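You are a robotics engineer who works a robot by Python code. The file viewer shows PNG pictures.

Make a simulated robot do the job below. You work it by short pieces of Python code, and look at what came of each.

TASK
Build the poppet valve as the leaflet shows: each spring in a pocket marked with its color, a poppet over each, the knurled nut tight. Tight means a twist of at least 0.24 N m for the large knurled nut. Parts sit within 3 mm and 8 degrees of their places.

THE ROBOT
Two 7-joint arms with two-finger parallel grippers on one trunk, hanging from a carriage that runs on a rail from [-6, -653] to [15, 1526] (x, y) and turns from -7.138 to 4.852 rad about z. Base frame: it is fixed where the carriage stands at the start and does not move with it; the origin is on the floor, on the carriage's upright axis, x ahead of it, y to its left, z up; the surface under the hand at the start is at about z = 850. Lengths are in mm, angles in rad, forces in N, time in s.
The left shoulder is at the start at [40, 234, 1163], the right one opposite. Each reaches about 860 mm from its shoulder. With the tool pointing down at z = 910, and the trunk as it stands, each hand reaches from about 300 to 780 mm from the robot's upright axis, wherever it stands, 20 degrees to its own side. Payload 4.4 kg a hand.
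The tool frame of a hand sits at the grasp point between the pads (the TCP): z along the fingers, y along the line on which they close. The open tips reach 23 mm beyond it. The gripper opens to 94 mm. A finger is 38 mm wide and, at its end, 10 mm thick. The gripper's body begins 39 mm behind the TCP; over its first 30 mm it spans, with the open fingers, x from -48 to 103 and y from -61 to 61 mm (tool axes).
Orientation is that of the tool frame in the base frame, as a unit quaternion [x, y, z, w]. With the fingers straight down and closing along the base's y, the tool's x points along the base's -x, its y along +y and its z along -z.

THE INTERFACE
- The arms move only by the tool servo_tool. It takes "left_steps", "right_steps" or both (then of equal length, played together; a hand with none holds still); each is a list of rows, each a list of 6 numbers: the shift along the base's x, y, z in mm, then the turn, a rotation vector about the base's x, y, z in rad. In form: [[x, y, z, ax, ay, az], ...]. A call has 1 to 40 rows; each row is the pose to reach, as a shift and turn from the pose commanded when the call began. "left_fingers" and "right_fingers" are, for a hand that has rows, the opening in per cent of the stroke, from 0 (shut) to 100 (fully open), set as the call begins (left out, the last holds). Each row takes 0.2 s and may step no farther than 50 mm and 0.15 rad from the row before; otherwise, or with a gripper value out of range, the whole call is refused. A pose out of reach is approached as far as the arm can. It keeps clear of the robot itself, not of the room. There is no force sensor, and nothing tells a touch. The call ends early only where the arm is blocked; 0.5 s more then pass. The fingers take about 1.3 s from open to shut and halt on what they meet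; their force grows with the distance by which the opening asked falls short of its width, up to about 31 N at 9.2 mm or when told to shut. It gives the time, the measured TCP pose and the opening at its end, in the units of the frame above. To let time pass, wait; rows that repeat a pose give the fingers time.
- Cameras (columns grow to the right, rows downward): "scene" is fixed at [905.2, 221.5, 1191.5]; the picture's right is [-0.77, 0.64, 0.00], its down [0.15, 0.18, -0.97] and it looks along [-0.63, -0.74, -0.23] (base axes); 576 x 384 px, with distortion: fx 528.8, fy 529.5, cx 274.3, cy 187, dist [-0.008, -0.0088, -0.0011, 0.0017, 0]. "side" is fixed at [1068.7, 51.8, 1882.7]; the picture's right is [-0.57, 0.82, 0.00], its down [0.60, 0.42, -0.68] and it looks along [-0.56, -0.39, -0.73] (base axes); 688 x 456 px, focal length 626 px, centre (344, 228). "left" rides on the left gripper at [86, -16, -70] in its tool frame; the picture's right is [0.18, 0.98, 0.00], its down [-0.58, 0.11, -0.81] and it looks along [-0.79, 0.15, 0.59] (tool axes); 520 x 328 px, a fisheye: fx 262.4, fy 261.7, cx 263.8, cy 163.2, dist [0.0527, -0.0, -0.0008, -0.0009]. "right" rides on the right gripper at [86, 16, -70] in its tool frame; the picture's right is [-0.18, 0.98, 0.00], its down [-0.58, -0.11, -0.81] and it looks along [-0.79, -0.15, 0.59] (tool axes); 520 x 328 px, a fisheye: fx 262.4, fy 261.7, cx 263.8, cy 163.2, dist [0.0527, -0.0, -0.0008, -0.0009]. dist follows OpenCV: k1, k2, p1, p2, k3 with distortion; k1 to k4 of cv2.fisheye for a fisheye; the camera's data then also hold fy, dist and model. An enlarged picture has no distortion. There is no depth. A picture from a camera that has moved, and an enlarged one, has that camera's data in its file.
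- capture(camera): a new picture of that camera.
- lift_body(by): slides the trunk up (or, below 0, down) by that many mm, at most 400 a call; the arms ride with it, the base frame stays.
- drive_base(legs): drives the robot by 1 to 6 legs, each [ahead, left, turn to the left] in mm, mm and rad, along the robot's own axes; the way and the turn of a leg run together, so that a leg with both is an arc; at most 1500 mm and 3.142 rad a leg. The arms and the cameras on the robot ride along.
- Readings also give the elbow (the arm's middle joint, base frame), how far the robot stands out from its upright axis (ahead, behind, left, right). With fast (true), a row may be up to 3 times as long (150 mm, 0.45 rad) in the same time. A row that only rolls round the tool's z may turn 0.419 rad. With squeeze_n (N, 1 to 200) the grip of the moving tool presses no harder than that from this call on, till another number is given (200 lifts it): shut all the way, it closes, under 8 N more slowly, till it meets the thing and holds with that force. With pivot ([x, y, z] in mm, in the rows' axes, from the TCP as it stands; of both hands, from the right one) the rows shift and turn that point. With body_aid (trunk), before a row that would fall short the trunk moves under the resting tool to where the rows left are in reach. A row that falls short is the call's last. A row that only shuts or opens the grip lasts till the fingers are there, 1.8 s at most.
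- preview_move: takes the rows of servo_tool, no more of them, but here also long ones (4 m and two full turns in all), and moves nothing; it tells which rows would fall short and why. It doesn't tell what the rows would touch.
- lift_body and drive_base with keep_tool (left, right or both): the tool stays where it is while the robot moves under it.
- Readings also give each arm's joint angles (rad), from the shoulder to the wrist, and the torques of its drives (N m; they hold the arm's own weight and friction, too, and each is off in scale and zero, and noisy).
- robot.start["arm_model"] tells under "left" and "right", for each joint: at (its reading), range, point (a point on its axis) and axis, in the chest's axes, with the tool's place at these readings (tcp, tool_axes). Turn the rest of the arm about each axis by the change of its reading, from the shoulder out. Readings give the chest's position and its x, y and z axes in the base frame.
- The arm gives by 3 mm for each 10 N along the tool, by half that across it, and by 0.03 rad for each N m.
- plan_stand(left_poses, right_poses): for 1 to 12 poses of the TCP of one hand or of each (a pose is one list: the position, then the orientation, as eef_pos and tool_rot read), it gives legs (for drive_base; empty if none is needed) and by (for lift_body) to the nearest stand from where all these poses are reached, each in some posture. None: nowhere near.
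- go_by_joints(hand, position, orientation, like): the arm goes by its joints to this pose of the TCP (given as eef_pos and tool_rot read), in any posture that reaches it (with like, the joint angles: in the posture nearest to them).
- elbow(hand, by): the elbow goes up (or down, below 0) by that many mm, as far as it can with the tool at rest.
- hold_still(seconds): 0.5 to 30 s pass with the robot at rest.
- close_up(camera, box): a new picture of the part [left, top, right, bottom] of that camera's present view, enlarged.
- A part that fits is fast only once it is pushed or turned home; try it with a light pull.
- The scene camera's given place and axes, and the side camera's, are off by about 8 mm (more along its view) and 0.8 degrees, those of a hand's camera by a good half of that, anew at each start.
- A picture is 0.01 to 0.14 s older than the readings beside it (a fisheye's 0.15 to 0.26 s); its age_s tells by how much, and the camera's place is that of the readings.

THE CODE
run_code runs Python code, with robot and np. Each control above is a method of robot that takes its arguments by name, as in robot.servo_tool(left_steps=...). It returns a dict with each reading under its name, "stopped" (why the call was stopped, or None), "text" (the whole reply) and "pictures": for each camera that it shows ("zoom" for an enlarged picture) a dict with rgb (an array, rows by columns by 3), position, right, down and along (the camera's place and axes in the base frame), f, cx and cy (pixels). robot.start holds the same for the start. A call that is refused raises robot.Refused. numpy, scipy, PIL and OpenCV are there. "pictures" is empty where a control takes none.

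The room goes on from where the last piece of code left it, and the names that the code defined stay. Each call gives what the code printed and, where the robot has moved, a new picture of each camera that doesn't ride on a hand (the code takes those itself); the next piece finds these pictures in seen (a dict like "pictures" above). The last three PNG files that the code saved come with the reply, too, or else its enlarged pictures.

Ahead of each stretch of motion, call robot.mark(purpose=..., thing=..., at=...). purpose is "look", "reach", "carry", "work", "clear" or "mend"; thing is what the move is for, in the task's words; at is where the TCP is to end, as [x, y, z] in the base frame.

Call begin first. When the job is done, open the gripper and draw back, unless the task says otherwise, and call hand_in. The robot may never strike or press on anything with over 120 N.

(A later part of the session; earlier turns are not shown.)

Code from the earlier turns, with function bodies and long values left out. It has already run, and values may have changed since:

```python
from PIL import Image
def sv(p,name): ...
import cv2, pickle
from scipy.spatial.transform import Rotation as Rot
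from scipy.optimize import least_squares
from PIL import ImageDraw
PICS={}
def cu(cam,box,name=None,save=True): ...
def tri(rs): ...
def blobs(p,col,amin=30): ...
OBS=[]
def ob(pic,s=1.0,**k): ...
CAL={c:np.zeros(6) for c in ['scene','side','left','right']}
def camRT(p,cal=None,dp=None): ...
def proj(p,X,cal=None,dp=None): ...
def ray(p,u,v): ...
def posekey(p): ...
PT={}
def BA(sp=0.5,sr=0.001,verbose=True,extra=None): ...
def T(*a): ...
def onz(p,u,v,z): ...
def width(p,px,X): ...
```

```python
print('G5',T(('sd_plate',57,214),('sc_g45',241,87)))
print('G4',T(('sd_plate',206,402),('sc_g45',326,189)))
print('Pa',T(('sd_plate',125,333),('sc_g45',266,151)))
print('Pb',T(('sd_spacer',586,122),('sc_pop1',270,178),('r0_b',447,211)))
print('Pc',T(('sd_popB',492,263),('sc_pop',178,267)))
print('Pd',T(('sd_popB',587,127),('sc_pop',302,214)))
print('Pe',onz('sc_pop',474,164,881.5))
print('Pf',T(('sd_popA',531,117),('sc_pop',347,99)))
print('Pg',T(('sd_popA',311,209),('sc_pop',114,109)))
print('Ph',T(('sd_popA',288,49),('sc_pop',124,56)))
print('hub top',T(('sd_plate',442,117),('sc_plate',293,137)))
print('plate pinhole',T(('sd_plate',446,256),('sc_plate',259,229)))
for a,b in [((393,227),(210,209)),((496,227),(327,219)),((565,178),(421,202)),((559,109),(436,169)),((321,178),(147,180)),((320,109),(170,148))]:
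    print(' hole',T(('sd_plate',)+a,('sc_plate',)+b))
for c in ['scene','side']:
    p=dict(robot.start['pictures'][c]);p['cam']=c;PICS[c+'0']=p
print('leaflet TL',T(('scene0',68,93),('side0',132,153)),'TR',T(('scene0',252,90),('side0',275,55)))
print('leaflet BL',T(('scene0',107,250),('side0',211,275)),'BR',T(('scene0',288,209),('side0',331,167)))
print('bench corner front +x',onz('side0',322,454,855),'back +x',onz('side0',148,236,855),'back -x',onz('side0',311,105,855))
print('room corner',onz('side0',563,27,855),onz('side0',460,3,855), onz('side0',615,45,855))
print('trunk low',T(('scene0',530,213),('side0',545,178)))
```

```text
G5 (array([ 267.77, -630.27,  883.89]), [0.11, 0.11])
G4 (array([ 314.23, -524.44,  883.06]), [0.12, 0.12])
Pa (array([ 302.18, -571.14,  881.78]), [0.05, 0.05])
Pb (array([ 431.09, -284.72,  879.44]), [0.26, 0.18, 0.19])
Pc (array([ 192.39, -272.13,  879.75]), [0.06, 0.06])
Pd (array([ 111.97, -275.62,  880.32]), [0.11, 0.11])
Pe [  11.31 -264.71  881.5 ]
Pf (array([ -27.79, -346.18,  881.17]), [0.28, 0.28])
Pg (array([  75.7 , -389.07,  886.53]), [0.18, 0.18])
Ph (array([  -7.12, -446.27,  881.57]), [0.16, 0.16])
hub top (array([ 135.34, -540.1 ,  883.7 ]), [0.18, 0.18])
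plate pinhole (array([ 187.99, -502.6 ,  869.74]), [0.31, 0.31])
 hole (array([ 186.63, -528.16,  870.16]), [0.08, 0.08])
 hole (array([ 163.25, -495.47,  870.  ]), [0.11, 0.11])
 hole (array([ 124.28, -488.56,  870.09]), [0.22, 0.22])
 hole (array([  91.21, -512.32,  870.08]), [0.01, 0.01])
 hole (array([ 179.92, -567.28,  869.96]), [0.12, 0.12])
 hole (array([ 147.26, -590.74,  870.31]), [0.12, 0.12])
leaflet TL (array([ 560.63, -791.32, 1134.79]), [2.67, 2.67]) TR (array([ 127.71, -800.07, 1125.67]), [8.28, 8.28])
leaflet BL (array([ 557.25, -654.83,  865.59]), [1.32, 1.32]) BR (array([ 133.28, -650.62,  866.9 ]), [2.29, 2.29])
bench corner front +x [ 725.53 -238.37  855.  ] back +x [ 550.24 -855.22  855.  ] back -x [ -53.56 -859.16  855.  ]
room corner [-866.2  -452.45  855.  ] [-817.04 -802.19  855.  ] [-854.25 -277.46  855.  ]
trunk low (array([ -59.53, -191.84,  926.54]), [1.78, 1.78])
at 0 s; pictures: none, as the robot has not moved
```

```python
ob('sd_rackA',G1=(409,264),G2=(217,36),R1=(517,153));ob('sc_rackA',G1=(427,217),G2=(370,53))
ob('r0_c',G1=(248,340),G2=(83,330),R1=(235,284),NUT=(63,232),SP=(462,197))
ob('sd_rackB',G3=(467,311),R2=(556,185),R3=(127,72),NUT=(211,201));ob('sc_rackB',G3=(367,217),R1=(91,281),R2=(540,155),R3=(122,47),NUT=(139,123))
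ob('r0_a',G3=(400,454),R2=(357,348),R3=(90,484))
ob('sd_plate',G5=(57,214),G4=(206,402),Pa=(125,333),HUB=(442,117),PH=(446,256));ob('sc_g45',G5=(241,87),G4=(326,189),Pa=(266,151));ob('sc_plate',HUB=(293,137),PH=(259,229))
ob('sd_spacer',Pb=(586,122),SP=(290,305));ob('sc_pop1',Pb=(270,178));ob('r0_b',Pb=(447,211),SP=(343,466))
ob('sd_popB',Pc=(492,263),Pd=(587,127));ob('sd_popA',Pf=(531,117),Pg=(311,209),Ph=(288,49))
ob('sc_pop',Pc=(178,267),Pd=(302,214),Pf=(347,99),Pg=(114,109),Ph=(124,56))
def level(P,C):
    r=[]
    for g,s in [(['A1','A2','A3','A4','S1','S2','S3','S4','P1','P2','P3','P4','BBL','BFL'],0.2),(['G1','G2','G3','G4','G5','R1','R2','R3'],0.4),(['Pa','Pb','Pc','Pd','Pf','Ph'],0.4),(['D%d'%i for i in range(8)],0.05)]:
        z=np.array([P[n][2] for n in g if n in P]); r+=list((z-z.mean())/s)
    return np.array(r)
BA(extra=level)
def Q(yaw):  # fingers down; yaw 0 = start orientation (camera on the -x side)
    return (Rot.from_euler('z',yaw)*Rot.from_quat([0,1,0,0]))
def pose(p,yaw): return list(map(float,p))+list(map(float,Q(yaw).as_quat()))
h=-np.pi/2
ps=[pose([705,-499,880],h),pose([610,-571,897],h),pose([502,-616,897],h),pose([268,-630,897],h),pose([341,-393,920],h),pose([341,-393,1010],h),pose([11,-265,892],h),pose([192,-272,892],h),pose([-28,-346,892],h),pose([135,-540,895],h),pose([431,-285,892],h)]
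for kw in [dict(left_poses=ps),dict(right_poses=ps)]:
    try: print(robot.plan_stand(**kw)['text'])
    except Exception as e: print(e)
```

```text
scene [-0.36 -5.08  0.34] [-3.54 -0.11 -7.47] sd [2.29 2.69 4.21] [1.15 2.74 1.2 ]
side [ 0.01 -2.87 -3.35] [-0.04 -4.53 -5.17] sd [2.84 3.12 5.92] [2.28 2.47 2.53]
left [-0.05  0.92  4.77] [-5.28  1.29 -0.41] sd [1.99 2.18 2.88] [4.41 3.43 3.82]
right [ 0.21 -3.1   1.01] [ 7.17 -3.09 -1.2 ] sd [2.18 2.36 2.69] [2.61 2.95 2.56]
left [ 396.  -104.8 1236.3] [ 0.07  0.01 -0.01] [ 0.05 -0.18  0.05]
right [ 248.7 -392.7 1262.3] [-0.05  0.02 -0.09] [-0.06  0.25 -0.07]
l0_a rms 0.66 []
r0_a rms 0.26 []
r0_b rms 0.17 []
r0_c rms 0.30 []
sc_base rms 0.23 []
sc_g45 rms 0.24 []
sc_plate rms 0.52 []
sc_pop rms 0.27 []
sc_pop1 rms 0.22 []
sc_rackA rms 0.37 []
sc_rackB rms 0.29 []
sd_base rms 0.11 []
sd_plate rms 0.40 []
sd_popA rms 0.28 []
sd_popB rms 0.25 []
sd_rackA rms 0.51 []
sd_rackB rms 0.32 []
sd_spacer rms 0.25 []
A1 [ 440.44 -550.6   866.45] [2.7  2.75 3.31]
A2 [ 440.66 -496.4   866.38] [2.62 2.51 3.31]
A3 [ 685.99 -551.47  866.4 ] [3.05 2.85 3.3 ]
A4 [ 686.16 -497.4   866.44] [2.98 2.61 3.3 ]
BBL [ 434.64 -480.47  866.4 ] [2.6  2.45 3.31]
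BFL [ 435.77 -305.44  866.38] [2.43 1.95 3.3 ]
D0 [ 311.01 -392.41  886.92] [2.62 2.17 3.22]
D1 [ 320.37 -370.25  886.92] [2.58 2.1  3.22]
D2 [ 342.67 -361.16  886.92] [2.53 2.07 3.22]
D3 [ 364.83 -370.42  886.92] [2.51 2.07 3.22]
D4 [ 373.97 -392.67  886.92] [2.52 2.13 3.22]
D5 [ 364.63 -414.85  886.92] [2.55 2.2  3.22]
D6 [ 342.38 -423.91  886.92] [2.59 2.24 3.22]
G1 [ 641.06 -461.76  879.76] [2.81 2.42 3.25]
G2 [ 611.17 -571.26  880.  ] [2.9  2.89 3.25]
G3 [ 515.31 -454.23  879.98] [2.6  2.33 3.24]
G4 [ 314.93 -524.33  879.99] [2.84 2.68 3.26]
G5 [ 268.19 -630.76  880.  ] [3.12 3.2  3.27]
HUB [ 135.54 -540.42  879.99] [3.43 2.92 3.32]
NUT [ 529.49 -553.86  879.92] [2.75 2.76 3.26]
P1 [ 203.12 -413.87  866.39] [2.98 2.34 3.31]
P2 [ 203.65 -309.46  866.39] [2.9  2.12 3.3 ]
P3 [  -3.16 -413.36  866.43] [3.84 2.61 3.31]
P4 [  -2.36 -308.15  866.38] [3.77 2.4  3.31]
PH [ 188.42 -502.67  866.35] [3.2  2.73 3.36]
PIN [ 653.79 -524.72  906.34] [2.92 2.67 3.14]
Pa [ 302.6  -571.47  878.15] [2.94 2.92 3.27]
Pb [ 432.08 -283.9   877.9 ] [2.4  1.92 3.24]
Pc [ 193.4  -271.35  877.98] [2.91 2.09 3.27]
Pd [ 112.56 -275.09  878.08] [3.23 2.2  3.27]
Pf [ -27.73 -346.08  878.08] [3.91 2.51 3.28]
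Pg [  76.06 -388.9   883.59] [3.51 2.47 3.31]
Ph [  -7.12 -446.42  878.04] [3.9  2.72 3.28]
R1 [ 589.25 -461.06  880.05] [2.7  2.39 3.24]
R2 [ 456.39 -462.08  880.3 ] [2.58 2.36 3.24]
R3 [ 503.59 -615.5   879.97] [2.82 3.06 3.26]
S1 [ 481.37 -415.08  866.35] [2.53 2.2  3.3 ]
S2 [ 481.92 -310.63  866.44] [2.43 1.95 3.3 ]
S3 [ 686.97 -416.    866.39] [3.07 2.38 3.31]
S4 [ 687.56 -311.38  866.41] [3.01 2.15 3.31]
SP [ 546.61 -321.09  881.18] [2.5  1.98 3.25]
STUD [ 342.59 -392.55  944.12] [2.54 2.11 2.98]
legs: [[-3.1, -310.4, 0.0], [0.0, 0.0, -1.047]]
by: 200.0
legs: [[-2.9, -288.8, 0.0], [0.0, 0.0, 0.524]]
by: 200.0
at 0 s; pictures: scene, side
```

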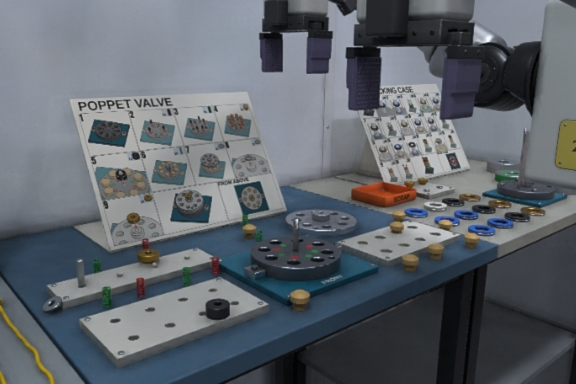

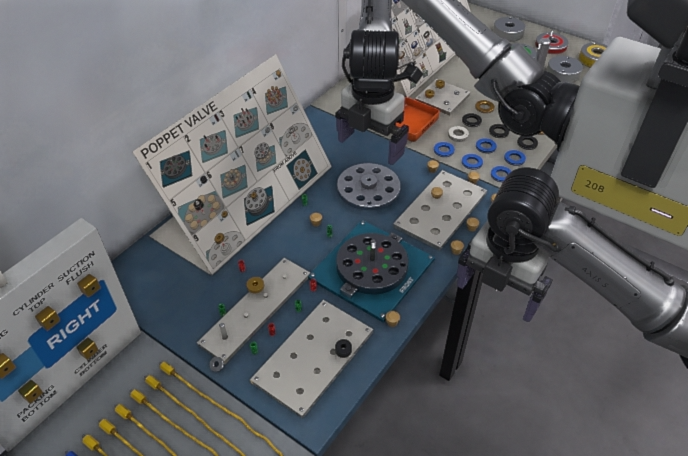

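```python
print('label',T(('scene0',558,119),('side0',578,165)),T(('scene0',555,166),('side0',571,191)))
AM=robot.start['arm_model']
def fk(hand,q,full=False):
    m=AM[hand];R=np.eye(3);t=np.zeros(3);pts=[];axs=[]
    for i in range(7):
        a=np.array(m['axis'][i]);a=a/np.linalg.norm(a);p=np.array(m['point'][i])
        pts.append(R@p+t);axs.append(R@a)
        Ri=Rot.from_rotvec(a*(q[i]-m['at'][i])).as_matrix()
        t=t+R@(p-Ri@p);R=R@Ri
    P=R@np.array(m['tcp'])+t;Rt=R@np.array(m['tool_axes']).T
    return (P,Rt,np.array(pts),np.array(axs)) if full else (P,Rt)
def ik(hand,P,Rt,q0,iters=60):
    m=AM[hand];lo,hi=np.array(m['range']).T;q=np.array(q0,float);mid=(lo+hi)/2;hw=(hi-lo)/2
    for it in range(iters):
        p,R,pts,axs=fk(hand,q,True)
        e=np.r_[(P-p)/300,Rot.from_matrix(Rt@R.T).as_rotvec()]
        J=np.vstack([np.cross(axs,p-pts).T/300,axs.T])
        Jp=J.T@np.linalg.inv(J@J.T+1e-3*np.eye(6))
        g=-((q-mid)/hw)**5*0.3
        dq=Jp@e+(np.eye(7)-np.linalg.pinv(J)@J)@g*(it<iters-8)
        q=np.clip(q+dq*min(1,0.4/np.abs(dq).max()),lo,hi)
    p,R,pts,axs=fk(hand,q,True)
    return q,np.linalg.norm(P-p)+300*np.linalg.norm(Rot.from_matrix(Rt@R.T).as_rotvec()),np.minimum(q-lo,hi-q),pts
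def chest(y,hd,z): return Rot.from_euler('z',hd).as_matrix(),np.array([0.01*y,y,z])
items=dict(W=[706,-498,880],G1=[641,-462,895],G2=[611,-571,895],R3=[503,-615,895],G5=[268,-630,895],base=[342,-392,915],baseH=[342,-392,1010],Pb=[432,-284,890],Pc=[193,-271,890],Pe=[11,-265,890],Pf=[-28,-346,890],Ph=[-7,-446,890],HUB=[135,-540,890])
for (y,hd,z) in [(0,-1.45,1163),(0,-1.3,1260),(-50,-1.3,1260),(-100,-1.2,1300),(-50,-1.57,1260)]:
    Rc,tc=chest(y,hd,z);print('stand',y,hd,z)
    for n,P in items.items():
        q,err,mg,pts=ik('left',Rc.T@(np.array(P)-tc),Rc.T@Q(-np.pi/2).as_matrix(),[1.0,0.3,-0.8,1.4,1.0,-1.3,1.0])
        print('  ',n,q,'err %.1f'%err,'margin %.2f'%mg.min(),mg.argmin()+1,'elbow',np.round(Rc@pts[3]+tc))
```

```text
label (array([  91.6 , -106.28, 1113.93]), [0.47, 0.47]) (array([  85.68, -103.53, 1043.98]), [0.03, 0.03])
stand 0 -1.45 1163
   W [ 1.21  0.9  -1.15  0.62  1.34 -1.46 -0.44] err 0.0 margin 0.54 6 elbow [ 541. -219. 1084.]
   G1 [ 1.17  1.14 -1.27  1.2   1.44 -1.45 -0.08] err 0.0 margin 0.56 6 elbow [ 584. -143. 1100.]
   G2 [ 1.29  0.77 -1.27  0.68  1.36 -1.48 -0.23] err 0.0 margin 0.52 6 elbow [ 508. -263. 1092.]
   R3 [ 1.32  0.66 -1.36  0.81  1.39 -1.48  0.02] err 0.0 margin 0.53 6 elbow [ 479. -291. 1093.]
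   G5 [ 1.38  0.44 -1.52  1.11  1.43 -1.46  0.55] err 0.0 margin 0.54 6 elbow [ 410. -338. 1097.]
   base [ 1.31  1.09 -1.52  2.1   1.38 -1.48  0.9 ] err 0.0 margin 0.41 4 elbow [ 576. -167. 1113.]
   baseH [ 1.63  1.11 -1.61  2.14  1.6  -1.56  0.91] err 0.0 margin 0.38 4 elbow [ 579. -167. 1173.]
   Pb [ 0.61  1.46 -0.94  2.28  1.29 -1.39  0.69] err 0.0 margin 0.24 4 elbow [ 611.  -19. 1120.]
   Pc [ 1.31  0.81 -1.73  2.49  1.18 -1.51  1.59] err 0.0 margin 0.02 4 elbow [ 518. -249. 1084.]
   Pe [ 1.42  0.17 -1.82  2.26  1.27 -1.46  2.  ] err 0.0 margin 0.25 4 elbow [ 316. -373. 1098.]
   Pf [ 1.43  0.11 -1.77  1.97  1.36 -1.43  1.77] err 0.0 margin 0.51 2 elbow [ 293. -379. 1105.]
   Ph [ 1.42  0.15 -1.71  1.7   1.41 -1.43  1.45] err 0.0 margin 0.55 2 elbow [ 308. -376. 1104.]
   HUB [ 1.4   0.4  -1.64  1.53  1.42 -1.43  1.03] err 0.0 margin 0.57 6 elbow [ 394. -347. 1101.]
stand 0 -1.3 1260
   W [ 1.11  0.6  -0.97  0.43  1.08 -1.38 -0.52] err 51.1 margin 0.40 4 elbow [ 500. -211. 1132.]
   G1 [ 1.08  0.77 -1.2   0.85  1.3  -1.36 -0.23] err 0.0 margin 0.65 6 elbow [ 538. -161. 1134.]
   G2 [ 1.17  0.45 -1.07  0.43  1.1  -1.39 -0.34] err 45.3 margin 0.40 4 elbow [ 458. -254. 1139.]
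   R3 [ 1.26  0.16 -1.14  0.09  1.15 -1.3  -0.35] err 24.6 margin 0.06 4 elbow [ 362. -315. 1158.]
   G5 [ 1.2   0.07 -1.34  0.62  1.19 -1.38  0.28] err 0.0 margin 0.47 2 elbow [ 326. -317. 1129.]
   base [ 1.13  0.83 -1.52  1.87  1.2  -1.4   0.8 ] err 0.0 margin 0.61 6 elbow [ 550. -149. 1144.]
   baseH [ 1.4   0.87 -1.61  1.98  1.4  -1.46  0.85] err 0.0 margin 0.53 4 elbow [ 564. -155. 1214.]
   Pb [ 0.78  1.16 -1.26  2.05  1.1  -1.34  0.62] err 0.0 margin 0.47 4 elbow [ 591.  -13. 1141.]
   Pc [ 1.04  0.65 -1.71  2.24  0.95 -1.49  1.37] err 0.0 margin 0.27 4 elbow [ 505. -183. 1097.]
   Pe [ 1.11  0.11 -1.84  2.04  1.02 -1.52  1.74] err 0.0 margin 0.47 4 elbow [ 335. -294. 1085.]
   Pf [ 1.14 -0.01 -1.76  1.74  1.11 -1.47  1.54] err 0.0 margin 0.39 2 elbow [ 294. -310. 1097.]
   Ph [ 1.16 -0.03 -1.67  1.44  1.17 -1.43  1.24] err 0.0 margin 0.37 2 elbow [ 288. -316. 1108.]
   HUB [ 1.18  0.14 -1.56  1.22  1.22 -1.4   0.84] err 0.0 margin 0.55 2 elbow [ 352. -304. 1119.]
stand -50 -1.3 1260
   W [ 1.12  0.61 -0.98  0.33  1.15 -1.32 -0.62] err 0.0 margin 0.29 4 elbow [ 502. -260. 1135.]
   G1 [ 1.01  0.94 -1.21  1.11  1.33 -1.34 -0.14] err 0.0 margin 0.67 6 elbow [ 568. -154. 1139.]
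   G2 [ 1.15  0.54 -1.13  0.53  1.21 -1.37 -0.33] err 0.0 margin 0.49 4 elbow [ 482. -281. 1134.]
   R3 [ 1.16  0.46 -1.25  0.71  1.24 -1.38 -0.05] err 0.0 margin 0.63 6 elbow [ 458. -299. 1130.]
   G5 [ 1.19  0.28 -1.46  1.05  1.25 -1.39  0.51] err 0.0 margin 0.62 6 elbow [ 397. -338. 1125.]
   base [ 1.07  0.93 -1.51  2.04  1.15 -1.41  0.86] err 0.0 margin 0.48 4 elbow [ 566. -163. 1143.]
   baseH [ 1.37  0.97 -1.6   2.15  1.37 -1.47  0.91] err 0.0 margin 0.37 4 elbow [ 579. -171. 1211.]
   Pb [ 0.6   1.26 -1.15  2.17  1.05 -1.31  0.64] err 0.0 margin 0.34 4 elbow [ 596.  -19. 1152.]
   Pc [ 0.97  0.7  -1.73  2.37  0.86 -1.54  1.45] err 0.0 margin 0.14 4 elbow [ 512. -209. 1083.]
   Pe [ 1.06  0.1  -1.89  2.16  0.96 -1.57  1.87] err 0.0 margin 0.36 4 elbow [ 330. -336. 1069.]
   Pf [ 1.11  0.   -1.81  1.88  1.06 -1.51  1.68] err 0.0 margin 0.40 2 elbow [ 297. -355. 1088.]
   Ph [ 1.16  0.02 -1.72  1.62  1.15 -1.45  1.39] err 0.0 margin 0.42 2 elbow [ 304. -361. 1105.]
   HUB [ 1.18  0.24 -1.62  1.46  1.21 -1.4   0.99] err 0.0 margin 0.61 6 elbow [ 385. -340. 1119.]
stand -100 -1.2 1300
   W [ 1.06  0.55 -0.99  0.36  1.14 -1.27 -0.63] err 0.0 margin 0.33 4 elbow [ 503. -266. 1151.]
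   G1 [ 0.94  0.87 -1.19  1.11  1.27 -1.29 -0.16] err 0.0 margin 0.71 6 elbow [ 561. -160. 1155.]
   G2 [ 1.08  0.5  -1.14  0.61  1.18 -1.32 -0.31] err 0.0 margin 0.57 4 elbow [ 488. -282. 1150.]
   R3 [ 1.09  0.43 -1.26  0.79  1.19 -1.33 -0.03] err 0.0 margin 0.67 6 elbow [ 466. -302. 1145.]
   G5 [ 1.11  0.23 -1.47  1.11  1.17 -1.36  0.53] err 0.0 margin 0.63 2 elbow [ 404. -343. 1136.]
   base [ 0.96  0.87 -1.5   2.04  1.03 -1.4   0.84] err 0.0 margin 0.47 4 elbow [ 559. -159. 1149.]
   baseH [ 1.25  0.92 -1.6   2.19  1.25 -1.45  0.92] err 0.0 margin 0.33 4 elbow [ 579. -172. 1220.]
   Pb [ 0.52  1.2  -1.17  2.14  0.94 -1.27  0.59] err 0.0 margin 0.38 4 elbow [ 581.  -16. 1165.]
   Pc [ 0.78  0.67 -1.71  2.34  0.69 -1.57  1.35] err 0.0 margin 0.17 4 elbow [ 506. -179. 1076.]
   Pe [ 0.87  0.08 -1.93  2.14  0.77 -1.65  1.78] err 0.0 margin 0.36 6 elbow [ 335. -312. 1048.]
   Pf [ 0.93 -0.04 -1.84  1.88  0.9  -1.57  1.64] err 0.0 margin 0.37 2 elbow [ 298. -343. 1072.]
   Ph [ 1.01 -0.03 -1.74  1.65  1.   -1.48  1.38] err 0.0 margin 0.37 2 elbow [ 305. -360. 1097.]
   HUB [ 1.08  0.19 -1.63  1.5   1.09 -1.4   1.  ] err 0.0 margin 0.59 2 elbow [ 387. -344. 1122.]
stand -50 -1.57 1260
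   W [ 0.71  1.15 -0.87  0.87  1.39 -1.28 -0.37] err 0.0 margin 0.72 6 elbow [ 566. -219. 1139.]
   G1 [ 0.49  1.33 -0.82  1.34  1.43 -1.22 -0.06] err 0.0 margin 0.79 6 elbow [ 593. -160. 1173.]
   G2 [ 0.9   1.06 -1.06  1.    1.35 -1.33 -0.11] err 0.0 margin 0.68 6 elbow [ 547. -262. 1142.]
   R3 [ 1.    0.95 -1.2   1.14  1.32 -1.34  0.16] err 0.0 margin 0.67 6 elbow [ 522. -299. 1139.]
   G5 [ 1.13  0.7  -1.43  1.39  1.26 -1.37  0.7 ] err 0.0 margin 0.64 6 elbow [ 450. -369. 1132.]
   base [ 0.68  1.27 -1.18  2.22  1.09 -1.36  0.95] err 0.0 margin 0.29 4 elbow [ 583. -187. 1160.]
   baseH [ 0.97  1.35 -1.22  2.34  1.32 -1.49  0.98] err 0.0 margin 0.17 4 elbow [ 593. -186. 1207.]
   Pb [ 0.08  1.64 -0.93  2.3   0.98 -0.92  0.89] err 0.0 margin 0.22 4 elbow [ 609. -108. 1263.]
   Pc [ 0.72  0.94 -1.57  2.51  0.72 -1.57  1.57] err 1.7 margin 0.00 4 elbow [ 519. -251. 1075.]
   Pe [ 1.    0.29 -1.85  2.28  0.88 -1.62  2.06] err 0.0 margin 0.23 4 elbow [ 311. -396. 1055.]
   Pf [ 1.1   0.23 -1.78  2.04  1.02 -1.51  1.88] err 0.0 margin 0.47 4 elbow [ 289. -419. 1087.]
   Ph [ 1.16  0.3  -1.7   1.83  1.12 -1.44  1.59] err 0.0 margin 0.57 6 elbow [ 314. -424. 1108.]
   HUB [ 1.14  0.59 -1.57  1.72  1.17 -1.39  1.17] err 0.0 margin 0.61 6 elbow [ 416. -388. 1122.]
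at 0 s; pictures: none, as the robot has not moved
```

```python
LOG=[]
def show(r,hand='left'):
    LOG.append({k:v for k,v in r.items() if k not in('pictures',)})
    global LAST; LAST=r
    R=Rot.from_quat(r[hand+'_tool_rot']); e=(R*Rot.from_quat([0,1,0,0]).inv())
    print('t',r.get('time'),'pos',r[hand+'_eef_pos'],'zyx',np.round(e.as_euler('ZYX'),4).tolist(),'grip',r[hand+'_grip_width'],'stopped',r['stopped'])
    print('   q',r[hand+'_joint angles'],'tq',r[hand+'_joint torques'],'elbow',r[hand+'_elbow'],'chest',r['chest position'],r['robot x, y, heading'])
def cap(name,cam='left',save=True):
    r=robot.capture(camera=cam);p=dict(r['pictures'][cam]);p['cam']=cam;PICS[name]=p
    if save: sv(p,name+'.png')
    return p
def mount(p,r,hand='left'):
    R=Rot.from_quat(r[hand+'_tool_rot']).as_matrix()
    return R.T@(np.array(p['position'])-np.array(r[hand+'_eef_pos'])), R.T@np.array([p['right'],p['down'],p['along']]).T
robot.mark(purpose='reach',thing='red spring',at=[456,-462,895])
r=robot.drive_base(legs=[[0,0,-0.70]])
show(r); print(r['text'])
p=cap('l1'); print(mount(p,r))
```

```text
t 2.3 pos [317.4, -371.7, 1165.6] zyx [-0.6789, -0.0012, 0.0026] grip 93.9 stopped None
   q [1.606, -0.019, -1.133, 1.422, 1.541, -2.011, 1.445] tq [30.09, 1.87, 7.53, 1.11, -0.15, 0.01, 0.12] elbow [446.1, -103.7, 1190.6] chest [0.3, -1.0, 1163.7] [-0.6, -2.9, -0.683]
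time: 2.3
left_eef_pos: [317.4, -371.7, 1165.6]
left_tool_rot: [0.333, 0.943, 0.001, 0.001]
left_grip_width: 93.9
left_joint angles: [1.606, -0.019, -1.133, 1.422, 1.541, -2.011, 1.445]
left_joint torques: [30.09, 1.87, 7.53, 1.11, -0.15, 0.01, 0.12]
left_elbow: [446.1, -103.7, 1190.6]
right_eef_pos: [3.8, -529.7, 1193.7]
right_tool_rot: [0.333, 0.943, 0.0, 0.0]
right_grip_width: 94.3
right_joint angles: [0.136, 2.08, 0.143, 2.138, 2.149, -1.529, 0.557]
right_joint torques: [6.58, 15.28, 7.9, -5.16, 0.1, -0.15, -0.11]
right_elbow: [-318.1, -461.6, 1350.5]
trunk travel left (down, up): [-300.0, 470.0]
robot x, y, heading: [-0.6, -2.9, -0.683]
stands out: [530.0, 94.0, 300.0, 643.0]
chest position: [0.3, -1.0, 1163.7]
chest axes: [[0.7776, -0.6287, 0.0001], [0.6287, 0.7776, 0.0002], [-0.0002, -0.0001, 1.0]]
(array([ 85.31, -14.38, -69.74]), array([[ 0.18, -0.58, -0.79],
       [ 0.98,  0.11,  0.15],
       [ 0.  , -0.8 ,  0.59]]))
at 2 s; pictures: scene, side, l1.png
```

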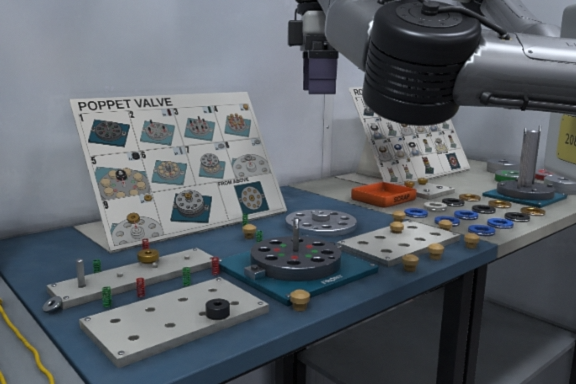

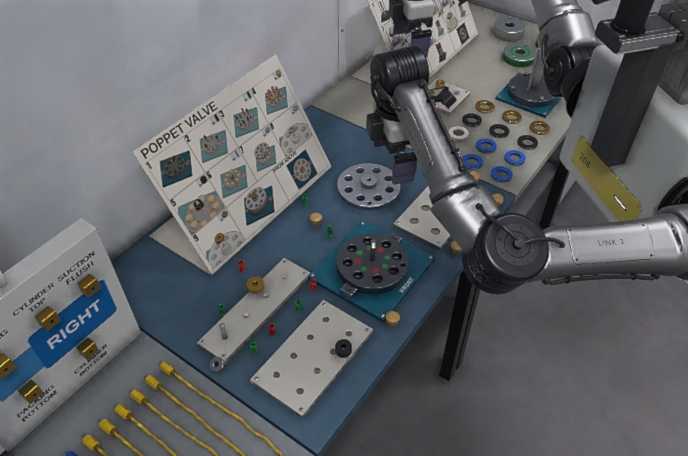

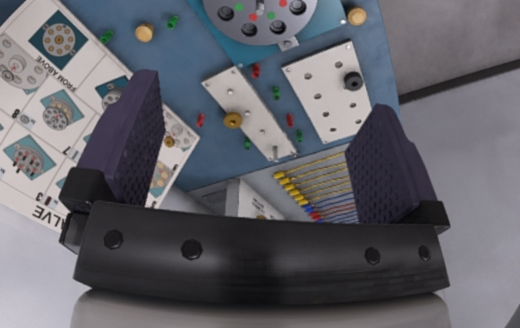

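```python
from scipy.ndimage import map_coordinates, gaussian_filter
def zoomat(full,X,half,name,save=False):
    p=PICS[full];u,v=proj(p,np.array(X,float));H,W=p['rgb'].shape[:2]
    hw=half; hh=half if p['cam'] in('left','right') else half*H/W
    u=np.clip(u,hw,W-hw);v=np.clip(v,hh,H-hh)
    z=cu(p['cam'],[u-hw,v-hh,u+hw,v+hh],name,save)
    if 'dp' in p: z['dp']=p['dp']
    return z
def sample(p,X,sm=0.6):
    uv=proj(p,X.reshape(-1,3));im=np.asarray(p['rgb']).astype(float)
    out=np.stack([map_coordinates(gaussian_filter(im[...,c],sm) if sm else im[...,c],[uv[:,1],uv[:,0]],order=1,cval=np.nan) for c in range(3)],-1)
    return out.reshape(X.shape[:-1]+(3,))
def ortho(p,c,half,res=0.1):
    # x to the right, y up
    g=np.arange(-half,half,res);xx,yy=np.meshgrid(c[0]+g,c[1]-g)
    return np.nan_to_num(sample(p,np.stack([xx,yy,np.full_like(xx,c[2])],-1),0)).astype(np.uint8)
def circ(p,c,r,search=3.0,tol=0.5,arc=None,fixr=False):
    # circle of radius r lying level at height c[2]; returns centre, radius, rms, score
    if isinstance(p,str): p=PICS[p]
    c=np.array(c,float);res=0.1;half=r+search+2
    g=np.arange(-half,half,res);xx,yy=np.meshgrid(c[0]+g,c[1]+g)
    I=sample(p,np.stack([xx,yy,np.full_like(xx,c[2])],-1))
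    I=np.log(I+12)
    gy,gx=np.gradient(I,axis=(0,1));gx=np.nan_to_num(gx);gy=np.nan_to_num(gy)
    th=np.linspace(0,2*np.pi,72,endpoint=False) if arc is None else np.radians(np.linspace(arc[0],arc[1],60))
    cs,sn=np.cos(th),np.sin(th)
    def G(cx,cy,rr):
        x=(cx[...,None]+rr*cs+half)/res;y=(cy[...,None]+rr*sn+half)/res
        v=0
        for k in range(3):
            v=v+(map_coordinates(gx[...,k],[y,x],order=1)*cs+map_coordinates(gy[...,k],[y,x],order=1)*sn)**2
        return np.sqrt(v)
    s=np.arange(-search,search+.01,0.15);a,b=np.meshgrid(s,s)
    S=np.sqrt(G(a,b,r)).mean(-1);i=np.unravel_index(S.argmax(),S.shape);cx,cy=a[i],b[i];rr=r
    for it in range(3):
        dr=np.arange(-tol,tol+.001,0.025)
        M=np.stack([G(np.array(cx),np.array(cy),rr+d) for d in dr]);w=M.max(0)
        Mw=np.clip(M-0.7*w,0,None);rad=rr+(Mw*dr[:,None]).sum(0)/(Mw.sum(0)+1e-9)
        ok=w>0.25*np.median(w)+1e-6
        px=(cx+rad*cs)[ok];py=(cy+rad*sn)[ok]
        f=least_squares(lambda x:np.hypot(px-x[0],py-x[1])-(r if fixr else x[2]),[cx,cy,rr],loss='cauchy',f_scale=0.08)
        cx,cy=f.x[:2];rr=r if fixr else f.x[2]
    return np.array([c[0]+cx,c[1]+cy,c[2]]),rr,float(np.median(np.abs(f.fun))),float(S.max()/np.median(S))
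def overlay(p,circles,name=None,lines=()):
    if isinstance(p,str): p=PICS[p]
    im=Image.fromarray(np.asarray(p['rgb']).astype(np.uint8));d=ImageDraw.Draw(im)
    th=np.linspace(0,2*np.pi,48,endpoint=False)
    for c,r in circles:
        for u,v in proj(p,np.array(c)+r*np.c_[np.cos(th),np.sin(th),0*th]): d.point((round(u),round(v)),fill=(255,255,0))
    for a,b in lines:
        for u,v in proj(p,np.linspace(a,b,30)): d.point((round(u),round(v)),fill=(0,255,255))
    if name: im.save(name)
    return np.array(im)
def mont(ims,name,cols=2):
    ims=[np.asarray(PICS[i]['rgb'] if isinstance(i,str) else i) for i in ims]
    H=max(i.shape[0] for i in ims);W=max(i.shape[1] for i in ims);rows=-(-len(ims)//cols)
    M=np.zeros((rows*H,cols*W,3),np.uint8)
    for k,i in enumerate(ims): M[k//cols*H:k//cols*H+i.shape[0],k%cols*W:k%cols*W+i.shape[1]]=i
    Image.fromarray(M).save(name)
zoomat('l1',[350,-392,887],48,'l1_a');zoomat('l1',[480,-500,866],48,'l1_b');zoomat('l1',[670,-480,866],44,'l1_c');zoomat('l1',[490,-340,866],48,'l1_d')
mont([overlay(n,[(PT[k],3.5) for k in PT]) for n in ['l1_a','l1_b','l1_c','l1_d']],'m.png')
```

```text
at 2 s; pictures: m.png
```

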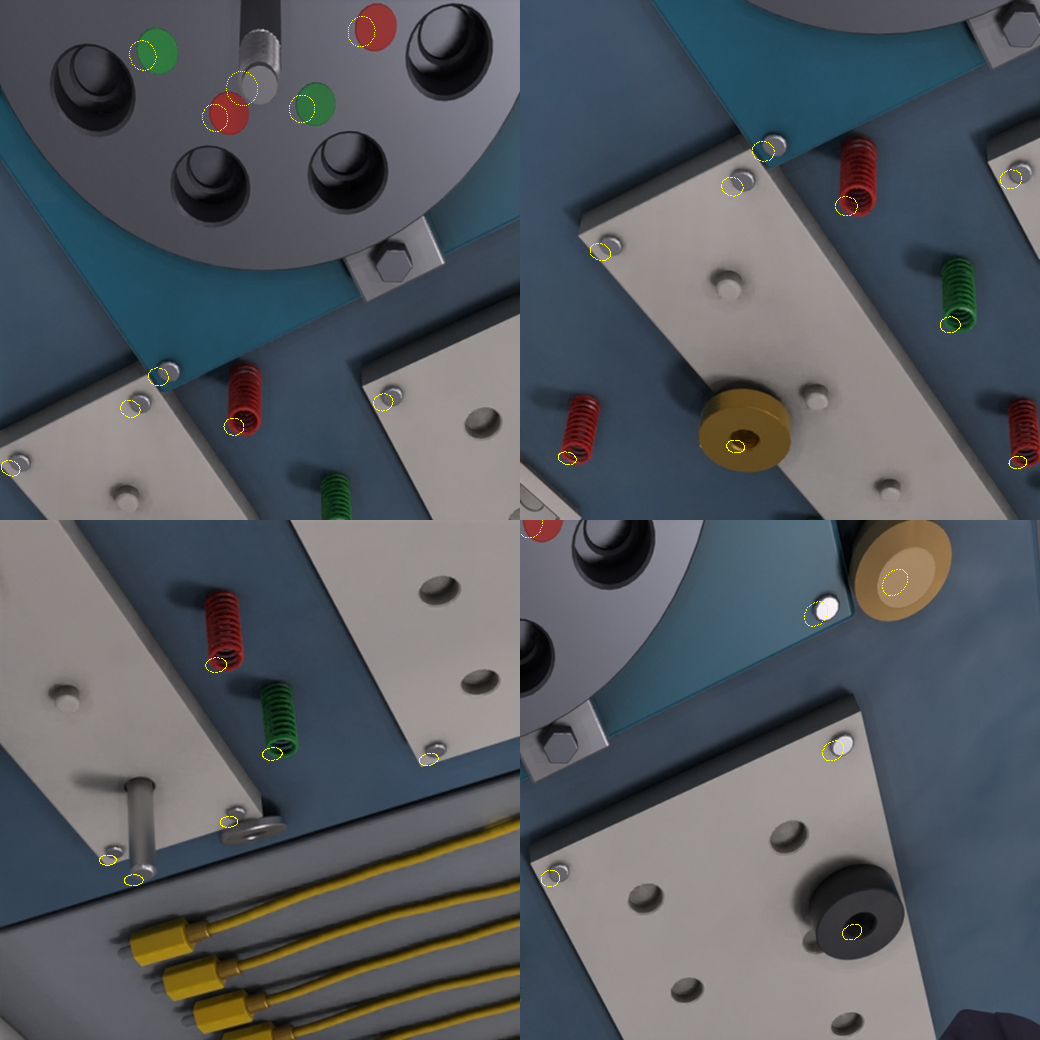

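```python
def auto(pic,names,r,search=3.0,s=0.5,verbose=True,minscore=1.5):
    p=PICS[pic];H,W=p['rgb'].shape[:2]
    for n in names:
        uv=proj(p,PT[n]+r*np.array([[1,0,0],[-1,0,0],[0,1,0],[0,-1,0]]))
        if uv.min()<-3 or uv[:,0].max()>W+3 or uv[:,1].max()>H+3: continue
        c,rr,e,sc=circ(p,PT[n],r,search)
        ok=e<0.08 and abs(rr-r)<0.3 and sc>minscore
        if verbose: print(pic,n,c-PT[n],'r %.2f e %.3f sc %.1f'%(rr,e,sc),'' if ok else 'REJ')
        if ok:
            OBS[:]=[o for o in OBS if not(o[0]==pic and o[1]==n)]
            u,v=proj(p,c);OBS.append((pic,n,u,v,s))
DOTS=['D%d'%i for i in range(7)]
auto('l1_a',DOTS,5.3,5)
ob('l1_a',STUD=(260,84),BBL=(169,373),A2=(141,404),A1=(20,464),S1=(392,397),R2=(245,421))
ob('l1_b',A1=(90,247),A2=(223,181),BBL=(255,146),S1=(500,174),R2=(338,200),G3=(440,319),R3=(57,453),NUT=(225,439),R1=(507,455))
ob('l1_c',R1=(227,137),G1=(283,226),A3=(116,333),A4=(237,293),S3=(436,230),PIN=(144,352))
ob('l1_d',BFL=(307,88),Pb=(386,57),S2=(322,226),S1=(39,353),SP=(341,406))
BA(extra=level)
```

```text
l1_a D3 [0.88 3.65 0.  ] r 5.43 e 0.021 sc 6.7 
l1_a D4 [0.74 3.78 0.  ] r 5.48 e 0.018 sc 4.8 
l1_a D5 [0.85 3.93 0.  ] r 5.46 e 0.017 sc 4.4 
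l1_a D6 [1.   3.94 0.  ] r 5.52 e 0.022 sc 2.9 
scene [-1.34 -4.96  1.92] [-3.44  0.18 -7.19] sd [2.21 2.46 3.42] [1.08 2.46 1.09]
side [ 0.44 -1.07  0.66] [-0.05 -4.68 -4.57] sd [2.71 2.8  4.67] [2.   2.21 2.24]
left [-2.15  1.94  5.21] [-9.57  3.29  3.22] sd [1.47 1.81 2.09] [1.82 2.52 1.91]
right [ 2.47 -1.97  3.61] [ 7.13 -3.46 -0.64] sd [1.7  1.85 2.15] [2.28 2.66 2.26]
left [ 241.8 -329.4 1235.2] [-0.06 -0.16  0.09] [-0.11 -0.15 -0.12]
left [ 396.  -104.8 1236.3] [ 0.06  0.1  -0.07] [ 0.21 -0.06  0.15]
right [ 248.7 -392.7 1262.3] [ 0.01  0.09 -0.09] [-0.05  0.25 -0.09]
l0_a rms 0.68 []
l1_a rms 0.31 []
l1_b rms 0.47 []
l1_c rms 0.35 []
l1_d rms 0.27 []
r0_a rms 0.26 []
r0_b rms 0.18 []
r0_c rms 0.35 []
sc_base rms 0.22 []
sc_g45 rms 0.24 []
sc_plate rms 0.52 []
sc_pop rms 0.27 []
sc_pop1 rms 0.23 []
sc_rackA rms 0.40 []
sc_rackB rms 0.40 []
sd_base rms 0.12 []
sd_plate rms 0.40 []
sd_popA rms 0.28 []
sd_popB rms 0.25 []
sd_rackA rms 0.52 []
sd_rackB rms 0.38 []
sd_spacer rms 0.34 []
A1 [ 442.5  -548.16  867.92] [2.32 2.27 2.79]
A2 [ 442.79 -494.09  867.84] [2.24 2.08 2.79]
A3 [ 686.76 -549.03  867.9 ] [3.01 2.45 2.78]
A4 [ 686.88 -495.28  867.86] [2.93 2.28 2.78]
BBL [ 436.94 -478.24  867.9 ] [2.2  2.03 2.79]
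BFL [ 438.01 -304.08  867.84] [1.99 1.57 2.78]
D0 [ 313.94 -390.61  888.25] [1.86 1.72 2.73]
D1 [ 323.26 -368.56  888.25] [1.84 1.66 2.73]
D2 [ 345.44 -359.53  888.25] [1.86 1.64 2.73]
D3 [ 367.48 -368.77  888.26] [1.9  1.66 2.73]
D4 [ 376.52 -390.91  888.25] [1.95 1.72 2.73]
D5 [ 367.23 -412.94  888.25] [1.96 1.78 2.73]
D6 [ 345.09 -421.94  888.25] [1.92 1.8  2.73]
G1 [ 642.21 -459.51  881.28] [2.74 2.12 2.74]
G2 [ 612.32 -568.65  881.41] [2.81 2.46 2.75]
G3 [ 517.07 -452.22  881.39] [2.37 1.98 2.74]
G4 [ 317.78 -521.81  881.39] [2.13 2.17 2.76]
G5 [ 271.25 -627.65  881.41] [2.28 2.57 2.77]
HUB [ 139.39 -537.74  881.37] [2.18 2.32 2.83]
NUT [ 530.97 -551.38  881.12] [2.55 2.31 2.76]
P1 [ 206.68 -411.89  867.86] [1.86 1.8  2.79]
P2 [ 207.28 -308.04  867.85] [1.77 1.55 2.78]
P3 [   1.61 -411.29  867.89] [2.12 1.94 2.79]
P4 [   2.49 -306.65  867.85] [2.04 1.67 2.79]
PH [ 192.   -500.22  867.81] [2.1  2.18 2.85]
PIN [ 654.74 -522.28  907.62] [2.86 2.3  2.67]
Pa [ 305.47 -568.72  879.54] [2.2  2.36 2.78]
Pb [ 434.4  -282.73  879.29] [1.95 1.52 2.74]
Pc [ 197.09 -270.14  879.36] [1.76 1.48 2.77]
Pd [ 116.73 -273.83  879.46] [1.83 1.52 2.78]
Pf [ -22.78 -344.37  879.46] [2.15 1.79 2.78]
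Pg [  80.36 -387.    884.94] [2.06 1.86 2.83]
Ph [  -2.37 -444.17  879.42] [2.19 2.05 2.78]
R1 [ 590.58 -458.9   881.45] [2.58 2.06 2.74]
R2 [ 458.46 -459.87  881.68] [2.23 1.97 2.74]
R3 [ 505.31 -612.6   881.37] [2.58 2.52 2.76]
S1 [ 483.31 -413.37  867.8 ] [2.22 1.85 2.78]
S2 [ 484.   -309.43  867.94] [2.11 1.62 2.78]
S3 [ 687.43 -414.43  867.85] [2.91 2.1  2.79]
S4 [ 688.64 -310.3   867.88] [2.91 1.99 2.79]
SP [ 548.31 -319.69  882.68] [2.29 1.7  2.73]
STUD [ 345.32 -390.71  945.11] [1.88 1.69 2.58]
at 2 s; pictures: none, as the robot has not moved
```

```python
r=robot.drive_base(legs=[[0,0,-0.76]],keep_tool='left')
show(r); print(r['text'][:200])
p=cap('l2'); print(mount(p,r)[0], p['position'],p['right'])
```

```text
t 8.8 pos [321.9, -370.1, 1165.5] zyx [-0.6726, -0.0032, -0.0031] grip 93.9 stopped None
   q [1.588, 0.963, -1.066, 2.093, 1.855, -2.009, 1.951] tq [21.74, 0.2, 6.7, -3.17, -0.17, -0.11, 0.13] elbow [560.3, -201.7, 1178.9] chest [0.1, -0.2, 1161.9] [0.7, 1.0, -1.434]
time: 8.8
left_eef_pos: [321.9, -370.1, 1165.5]
left_tool_rot: [0.33, 0.944, -0.002, 0.001]
left_grip_width: 93.9
left_joint angles: [1.588, 0.963, -1.066, 2.093, 1.855, -2.009, 1.951]
left_joint torq
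[ 87.5  -15.11 -69.53] [ 244.  -327.1 1234.8] [ 0.47  0.88 -0.  ]
at 9 s; pictures: scene, side, l2.png
```

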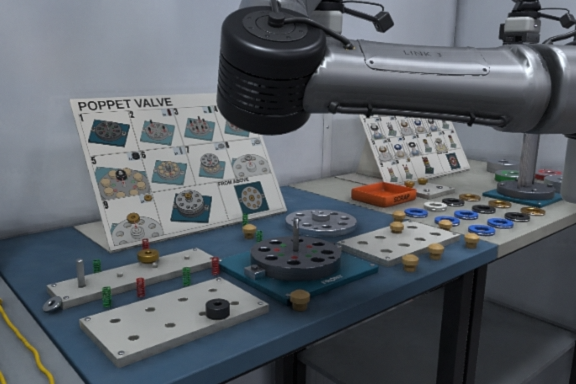

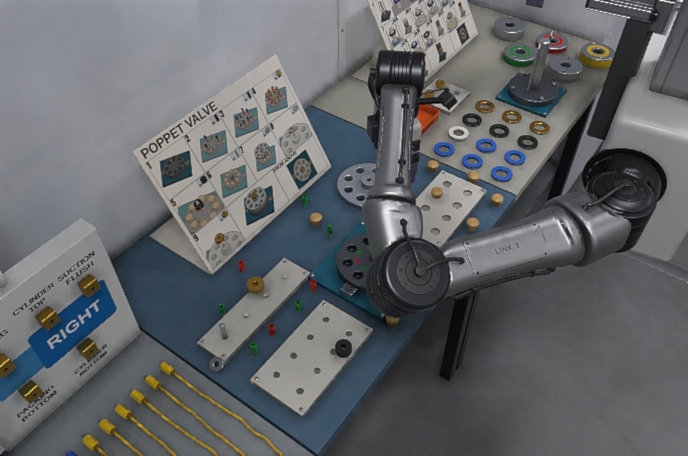

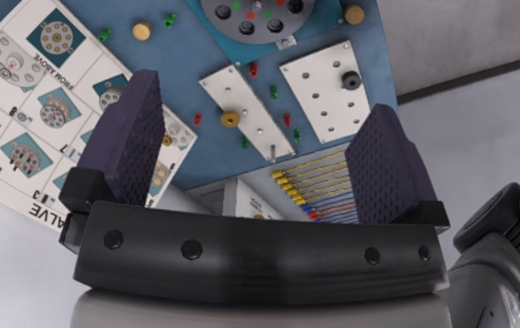

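```python
zoomat('l2',[350,-392,887],48,'l2_a');zoomat('l2',[480,-500,866],48,'l2_b')
auto('l2_a',DOTS,5.45,4)
auto('l1_a',DOTS,5.45,4)
for n in ['l1_b','l2_b']:
    for k in ['A1','A2','BBL','S1']:
        c,rr,e,sc=circ(n,PT[k],3.3,3);print(n,k,c-PT[k],rr,e,sc)
def fkworld(r,hand='left'):
    P,Rt=fk(hand,r[hand+'_joint angles']);Rc=np.array(r['chest axes']);return Rc,P,Rt
for r,pn in [(robot.start,'l0_a'),(LOG[0],'l1'),(LOG[1],'l2')]:
    p=PICS[pn];R=Rot.from_quat(r['left_tool_rot']).as_matrix();Rc=np.array([p['right'],p['down'],p['along']]).T
    print(np.round(R.T@Rc,4).tolist())
    print(r['chest axes'])
```

```text
l2_a D4 [-0.02 -0.73  0.  ] r 5.49 e 0.024 sc 3.9 
l2_a D5 [-0.05 -0.68  0.  ] r 5.46 e 0.012 sc 4.1 
l2_a D6 [-0.04 -0.62  0.  ] r 5.52 e 0.021 sc 3.7 
l1_a D3 [ 0.03 -0.02  0.  ] r 5.43 e 0.021 sc 5.6 
l1_a D4 [-0.02 -0.01  0.  ] r 5.49 e 0.018 sc 4.6 
l1_a D5 [-0.    0.02  0.  ] r 5.46 e 0.016 sc 4.4 
l1_a D6 [-0.01  0.02  0.  ] r 5.52 e 0.020 sc 4.0 
l1_b A1 [-0.47 -0.55  0.  ] 3.3290248974558163 0.19532700821253313 1.7873101730072825
l1_b A2 [-0.08 -0.73  0.  ] 3.26825160053749 0.13277958814234658 1.9723756419901943
l1_b BBL [-0.45  0.02  0.  ] 3.8578989844733576 0.058727436411609046 2.0095211427442896
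l1_b S1 [ 0.24 -0.7   0.  ] 3.257819329994707 0.12427859213870507 2.1254727950102006
l2_b A1 [-0.16 -1.3   0.  ] 3.4780943353502347 0.11140521172532347 1.7136954215001454
l2_b A2 [ 0.03 -1.68  0.  ] 3.252953598888473 0.10862231847090875 2.0404368151722387
l2_b BBL [-0.37 -0.9   0.  ] 3.8614400246875955 0.0398192721186188 2.016145672549572
l2_b S1 [-0.07 -1.68  0.  ] 3.4673485353395463 0.14154509369901835 2.091936078018993
[[0.1843, -0.5822, -0.7919], [0.9829, 0.1086, 0.1489], [-0.0007, -0.8057, 0.5922]]
[[1.0, 0.0, 0.0], [0.0, 1.0, 0.0], [0.0, 0.0, 1.0]]
[[0.1844, -0.5837, -0.7908], [0.9829, 0.1102, 0.1478], [0.0009, -0.8045, 0.594]]
[[0.7776, -0.6287, 0.0001], [0.6287, 0.7776, 0.0002], [-0.0002, -0.0001, 1.0]]
[[0.1824, -0.5814, -0.7929], [0.9833, 0.1061, 0.1484], [-0.0021, -0.8067, 0.5911]]
[[0.1388, -0.9903, -0.0001], [0.9903, 0.1388, 0.0001], [-0.0001, -0.0001, 1.0]]
at 9 s; pictures: 048_zoom.png, 049_zoom.png
```

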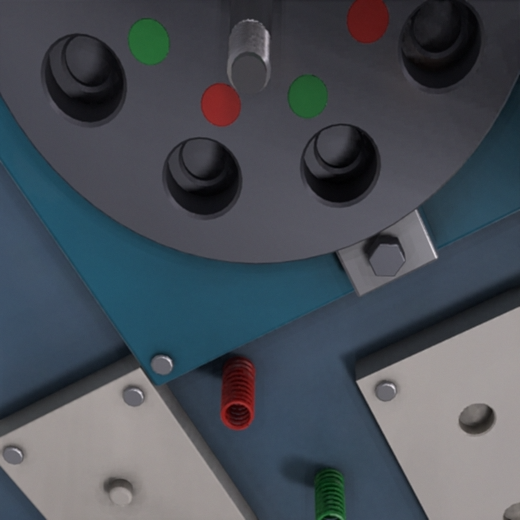

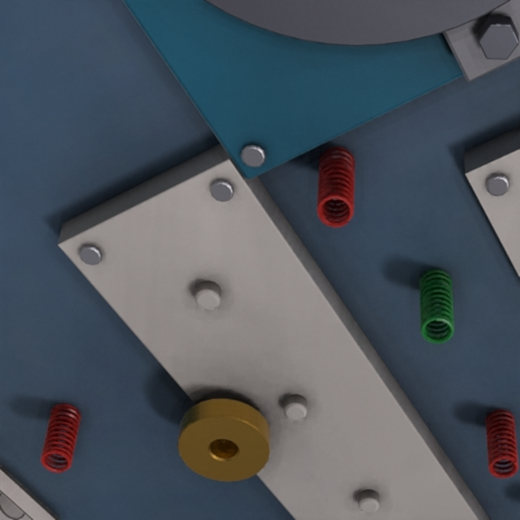

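```python
from scipy.interpolate import PchipInterpolator
MT=np.array([86.3,-15.4,-70.2])
_m=np.array([[0.1841,-0.5824,-0.7917],[0.9829,0.1088,0.1484],[0,-0.8056,0.5925]]);U,_,Vt=np.linalg.svd(_m);MR=U@Vt
MOUNTS=[]
def tcp(p):
    if isinstance(p,str): p=PICS[p]
    R=np.array([p['right'],p['down'],p['along']],float).T;U,_,Vt=np.linalg.svd(R);R=U@Vt@MR.T
    return np.array(p['position'])-R@MT, Rot.from_matrix(R)
def zyx(R): return (R*Rot.from_quat([0,1,0,0]).inv()).as_euler('ZYX')
NP=[10]
def look(save=False,r=None):
    global CUR,CP,CR
    NP[0]+=1;CUR='l%d'%NP[0];p=cap(CUR,save=save);CP,CR=tcp(p)
    if r is not None: MOUNTS.append(mount(p,r))
    print(CUR,'tcp',CP,'zyx',np.round(zyx(CR),4).tolist())
    return CUR
def mkrows(wps,R1=None,vmax=42,wmax=0.13,acc=16,blend=25,rot_span=(0,1),endv=None,start=None,R0=None):
    P0=CP if start is None else start; R0=CR if R0 is None else R0
    W=[np.array(P0,float)]+[np.array(w,float) for w in wps]
    pts=[W[0]]
    for i in range(1,len(W)-1):
        a,b,c=W[i-1],W[i],W[i+1];la,lb=np.linalg.norm(b-a),np.linalg.norm(c-b)
        bl=blend[i-1] if hasattr(blend,'__len__') else blend
        d1=min(bl,la*(1.0 if i==1 else .5));d2=min(bl,lb*(1.0 if i==len(W)-2 else .5))
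        s,e=b+(a-b)/la*d1,b+(c-b)/lb*d2
        for t in np.linspace(0,1,15): pts.append((1-t)**2*s+2*t*(1-t)*b+t*t*e)
    pts.append(W[-1]);pts=np.array(pts)
    S=np.r_[0,np.cumsum(np.linalg.norm(np.diff(pts,axis=0),axis=1)+1e-9)];L=S[-1]
    rv=np.zeros(3) if R1 is None else (R1 if isinstance(R1,np.ndarray) else (R1*R0.inv()).as_rotvec())
    for n in range(1,41):
        k=np.arange(1,n+1);v=np.minimum(np.minimum(acc*(k-0.4),acc*0.7*(n+0.5-k)),vmax)
        if v.sum()<L: continue
        s=np.cumsum(v)/v.sum()
        f=np.clip((s-rot_span[0])/(rot_span[1]-rot_span[0]),0,1)
        if np.abs(np.diff(np.r_[0,f])).max()*np.linalg.norm(rv)<=wmax: break
    else: raise Exception('too long')
    return [[float(np.interp(si*L,S,pts[:,j])-P0[j]) for j in range(3)]+list(map(float,rv*fi)) for si,fi in zip(s,f)]
def go(wps,R1=None,fingers=None,squeeze=None,save=False,**k):
    rows=mkrows(wps,R1,**k);kw={}
    if fingers is not None: kw['left_fingers']=fingers
    if squeeze is not None: kw['squeeze_n']=squeeze
    r=robot.servo_tool(left_steps=rows,**kw);print(len(rows),'rows');show(r);look(save,r);return r
def grip(f,squeeze=None,save=False):
    kw={} if squeeze is None else dict(squeeze_n=squeeze)
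    r=robot.servo_tool(left_steps=[[0]*6],left_fingers=f,**kw);show(r);look(save,r);return r
def prev(wps,R1=None,**k):
    print(robot.preview_move(left_steps=mkrows(wps,R1,**k))['text'])
H=-np.pi/2
look()
wp=[[458.4,-459.9,1000],[458.4,-459.9,935]]
prev(wp,Q(H),blend=70,rot_span=(0,.9))
```

```text
l11 tcp [ 321.25 -369.19 1164.99] zyx [-0.6742, -0.0047, -0.0008]
every row is in reach
at 9 s; pictures: scene, side
```

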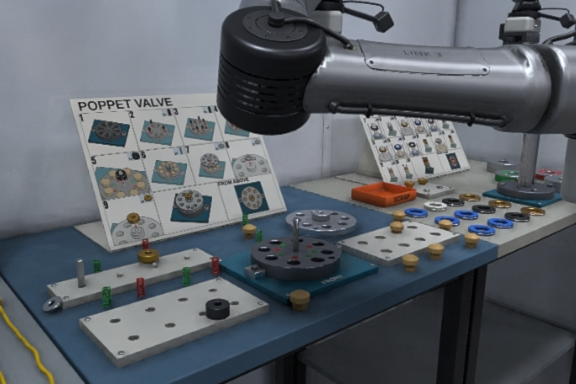

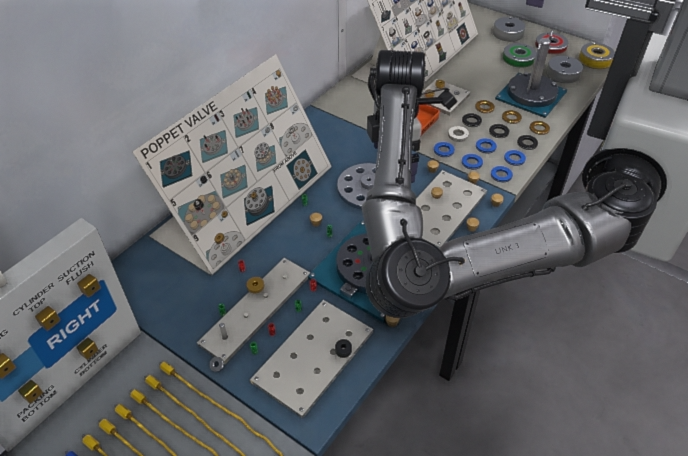

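```python
robot.mark(purpose='reach',thing='red spring',at=[458,-460,896])
go([[405,-425,1030]],Q(-1.3),fingers=32,save=True)
zoomat(CUR,[345,-400,888],60,CUR+'a');zoomat(CUR,[460,-470,866],55,CUR+'b');zoomat(CUR,[310,-540,875],48,CUR+'c');zoomat(CUR,[530,-560,875],48,CUR+'d')
mont([overlay(CUR+n,[(PT[k],3.5) for k in PT]) for n in 'abcd'],'m.png')
```

```text
8 rows
t 11.0 pos [405.0, -427.7, 1029.1] zyx [-1.2954, 0.0004, -0.0028] grip 30.0 stopped None
   q [1.473, 1.108, -1.36, 1.929, 1.576, -1.702, 0.949] tq [23.72, 1.9, 8.3, -0.24, -0.04, -0.16, 0.12] elbow [583.6, -155.7, 1148.3] chest [0.5, -0.6, 1160.6] [0.7, 1.1, -1.434]
l12 tcp [ 405.11 -424.75 1028.26] zyx [-1.2965, -0.0007, -0.0]
at 11 s; pictures: scene, side, l12.png, m.png
```

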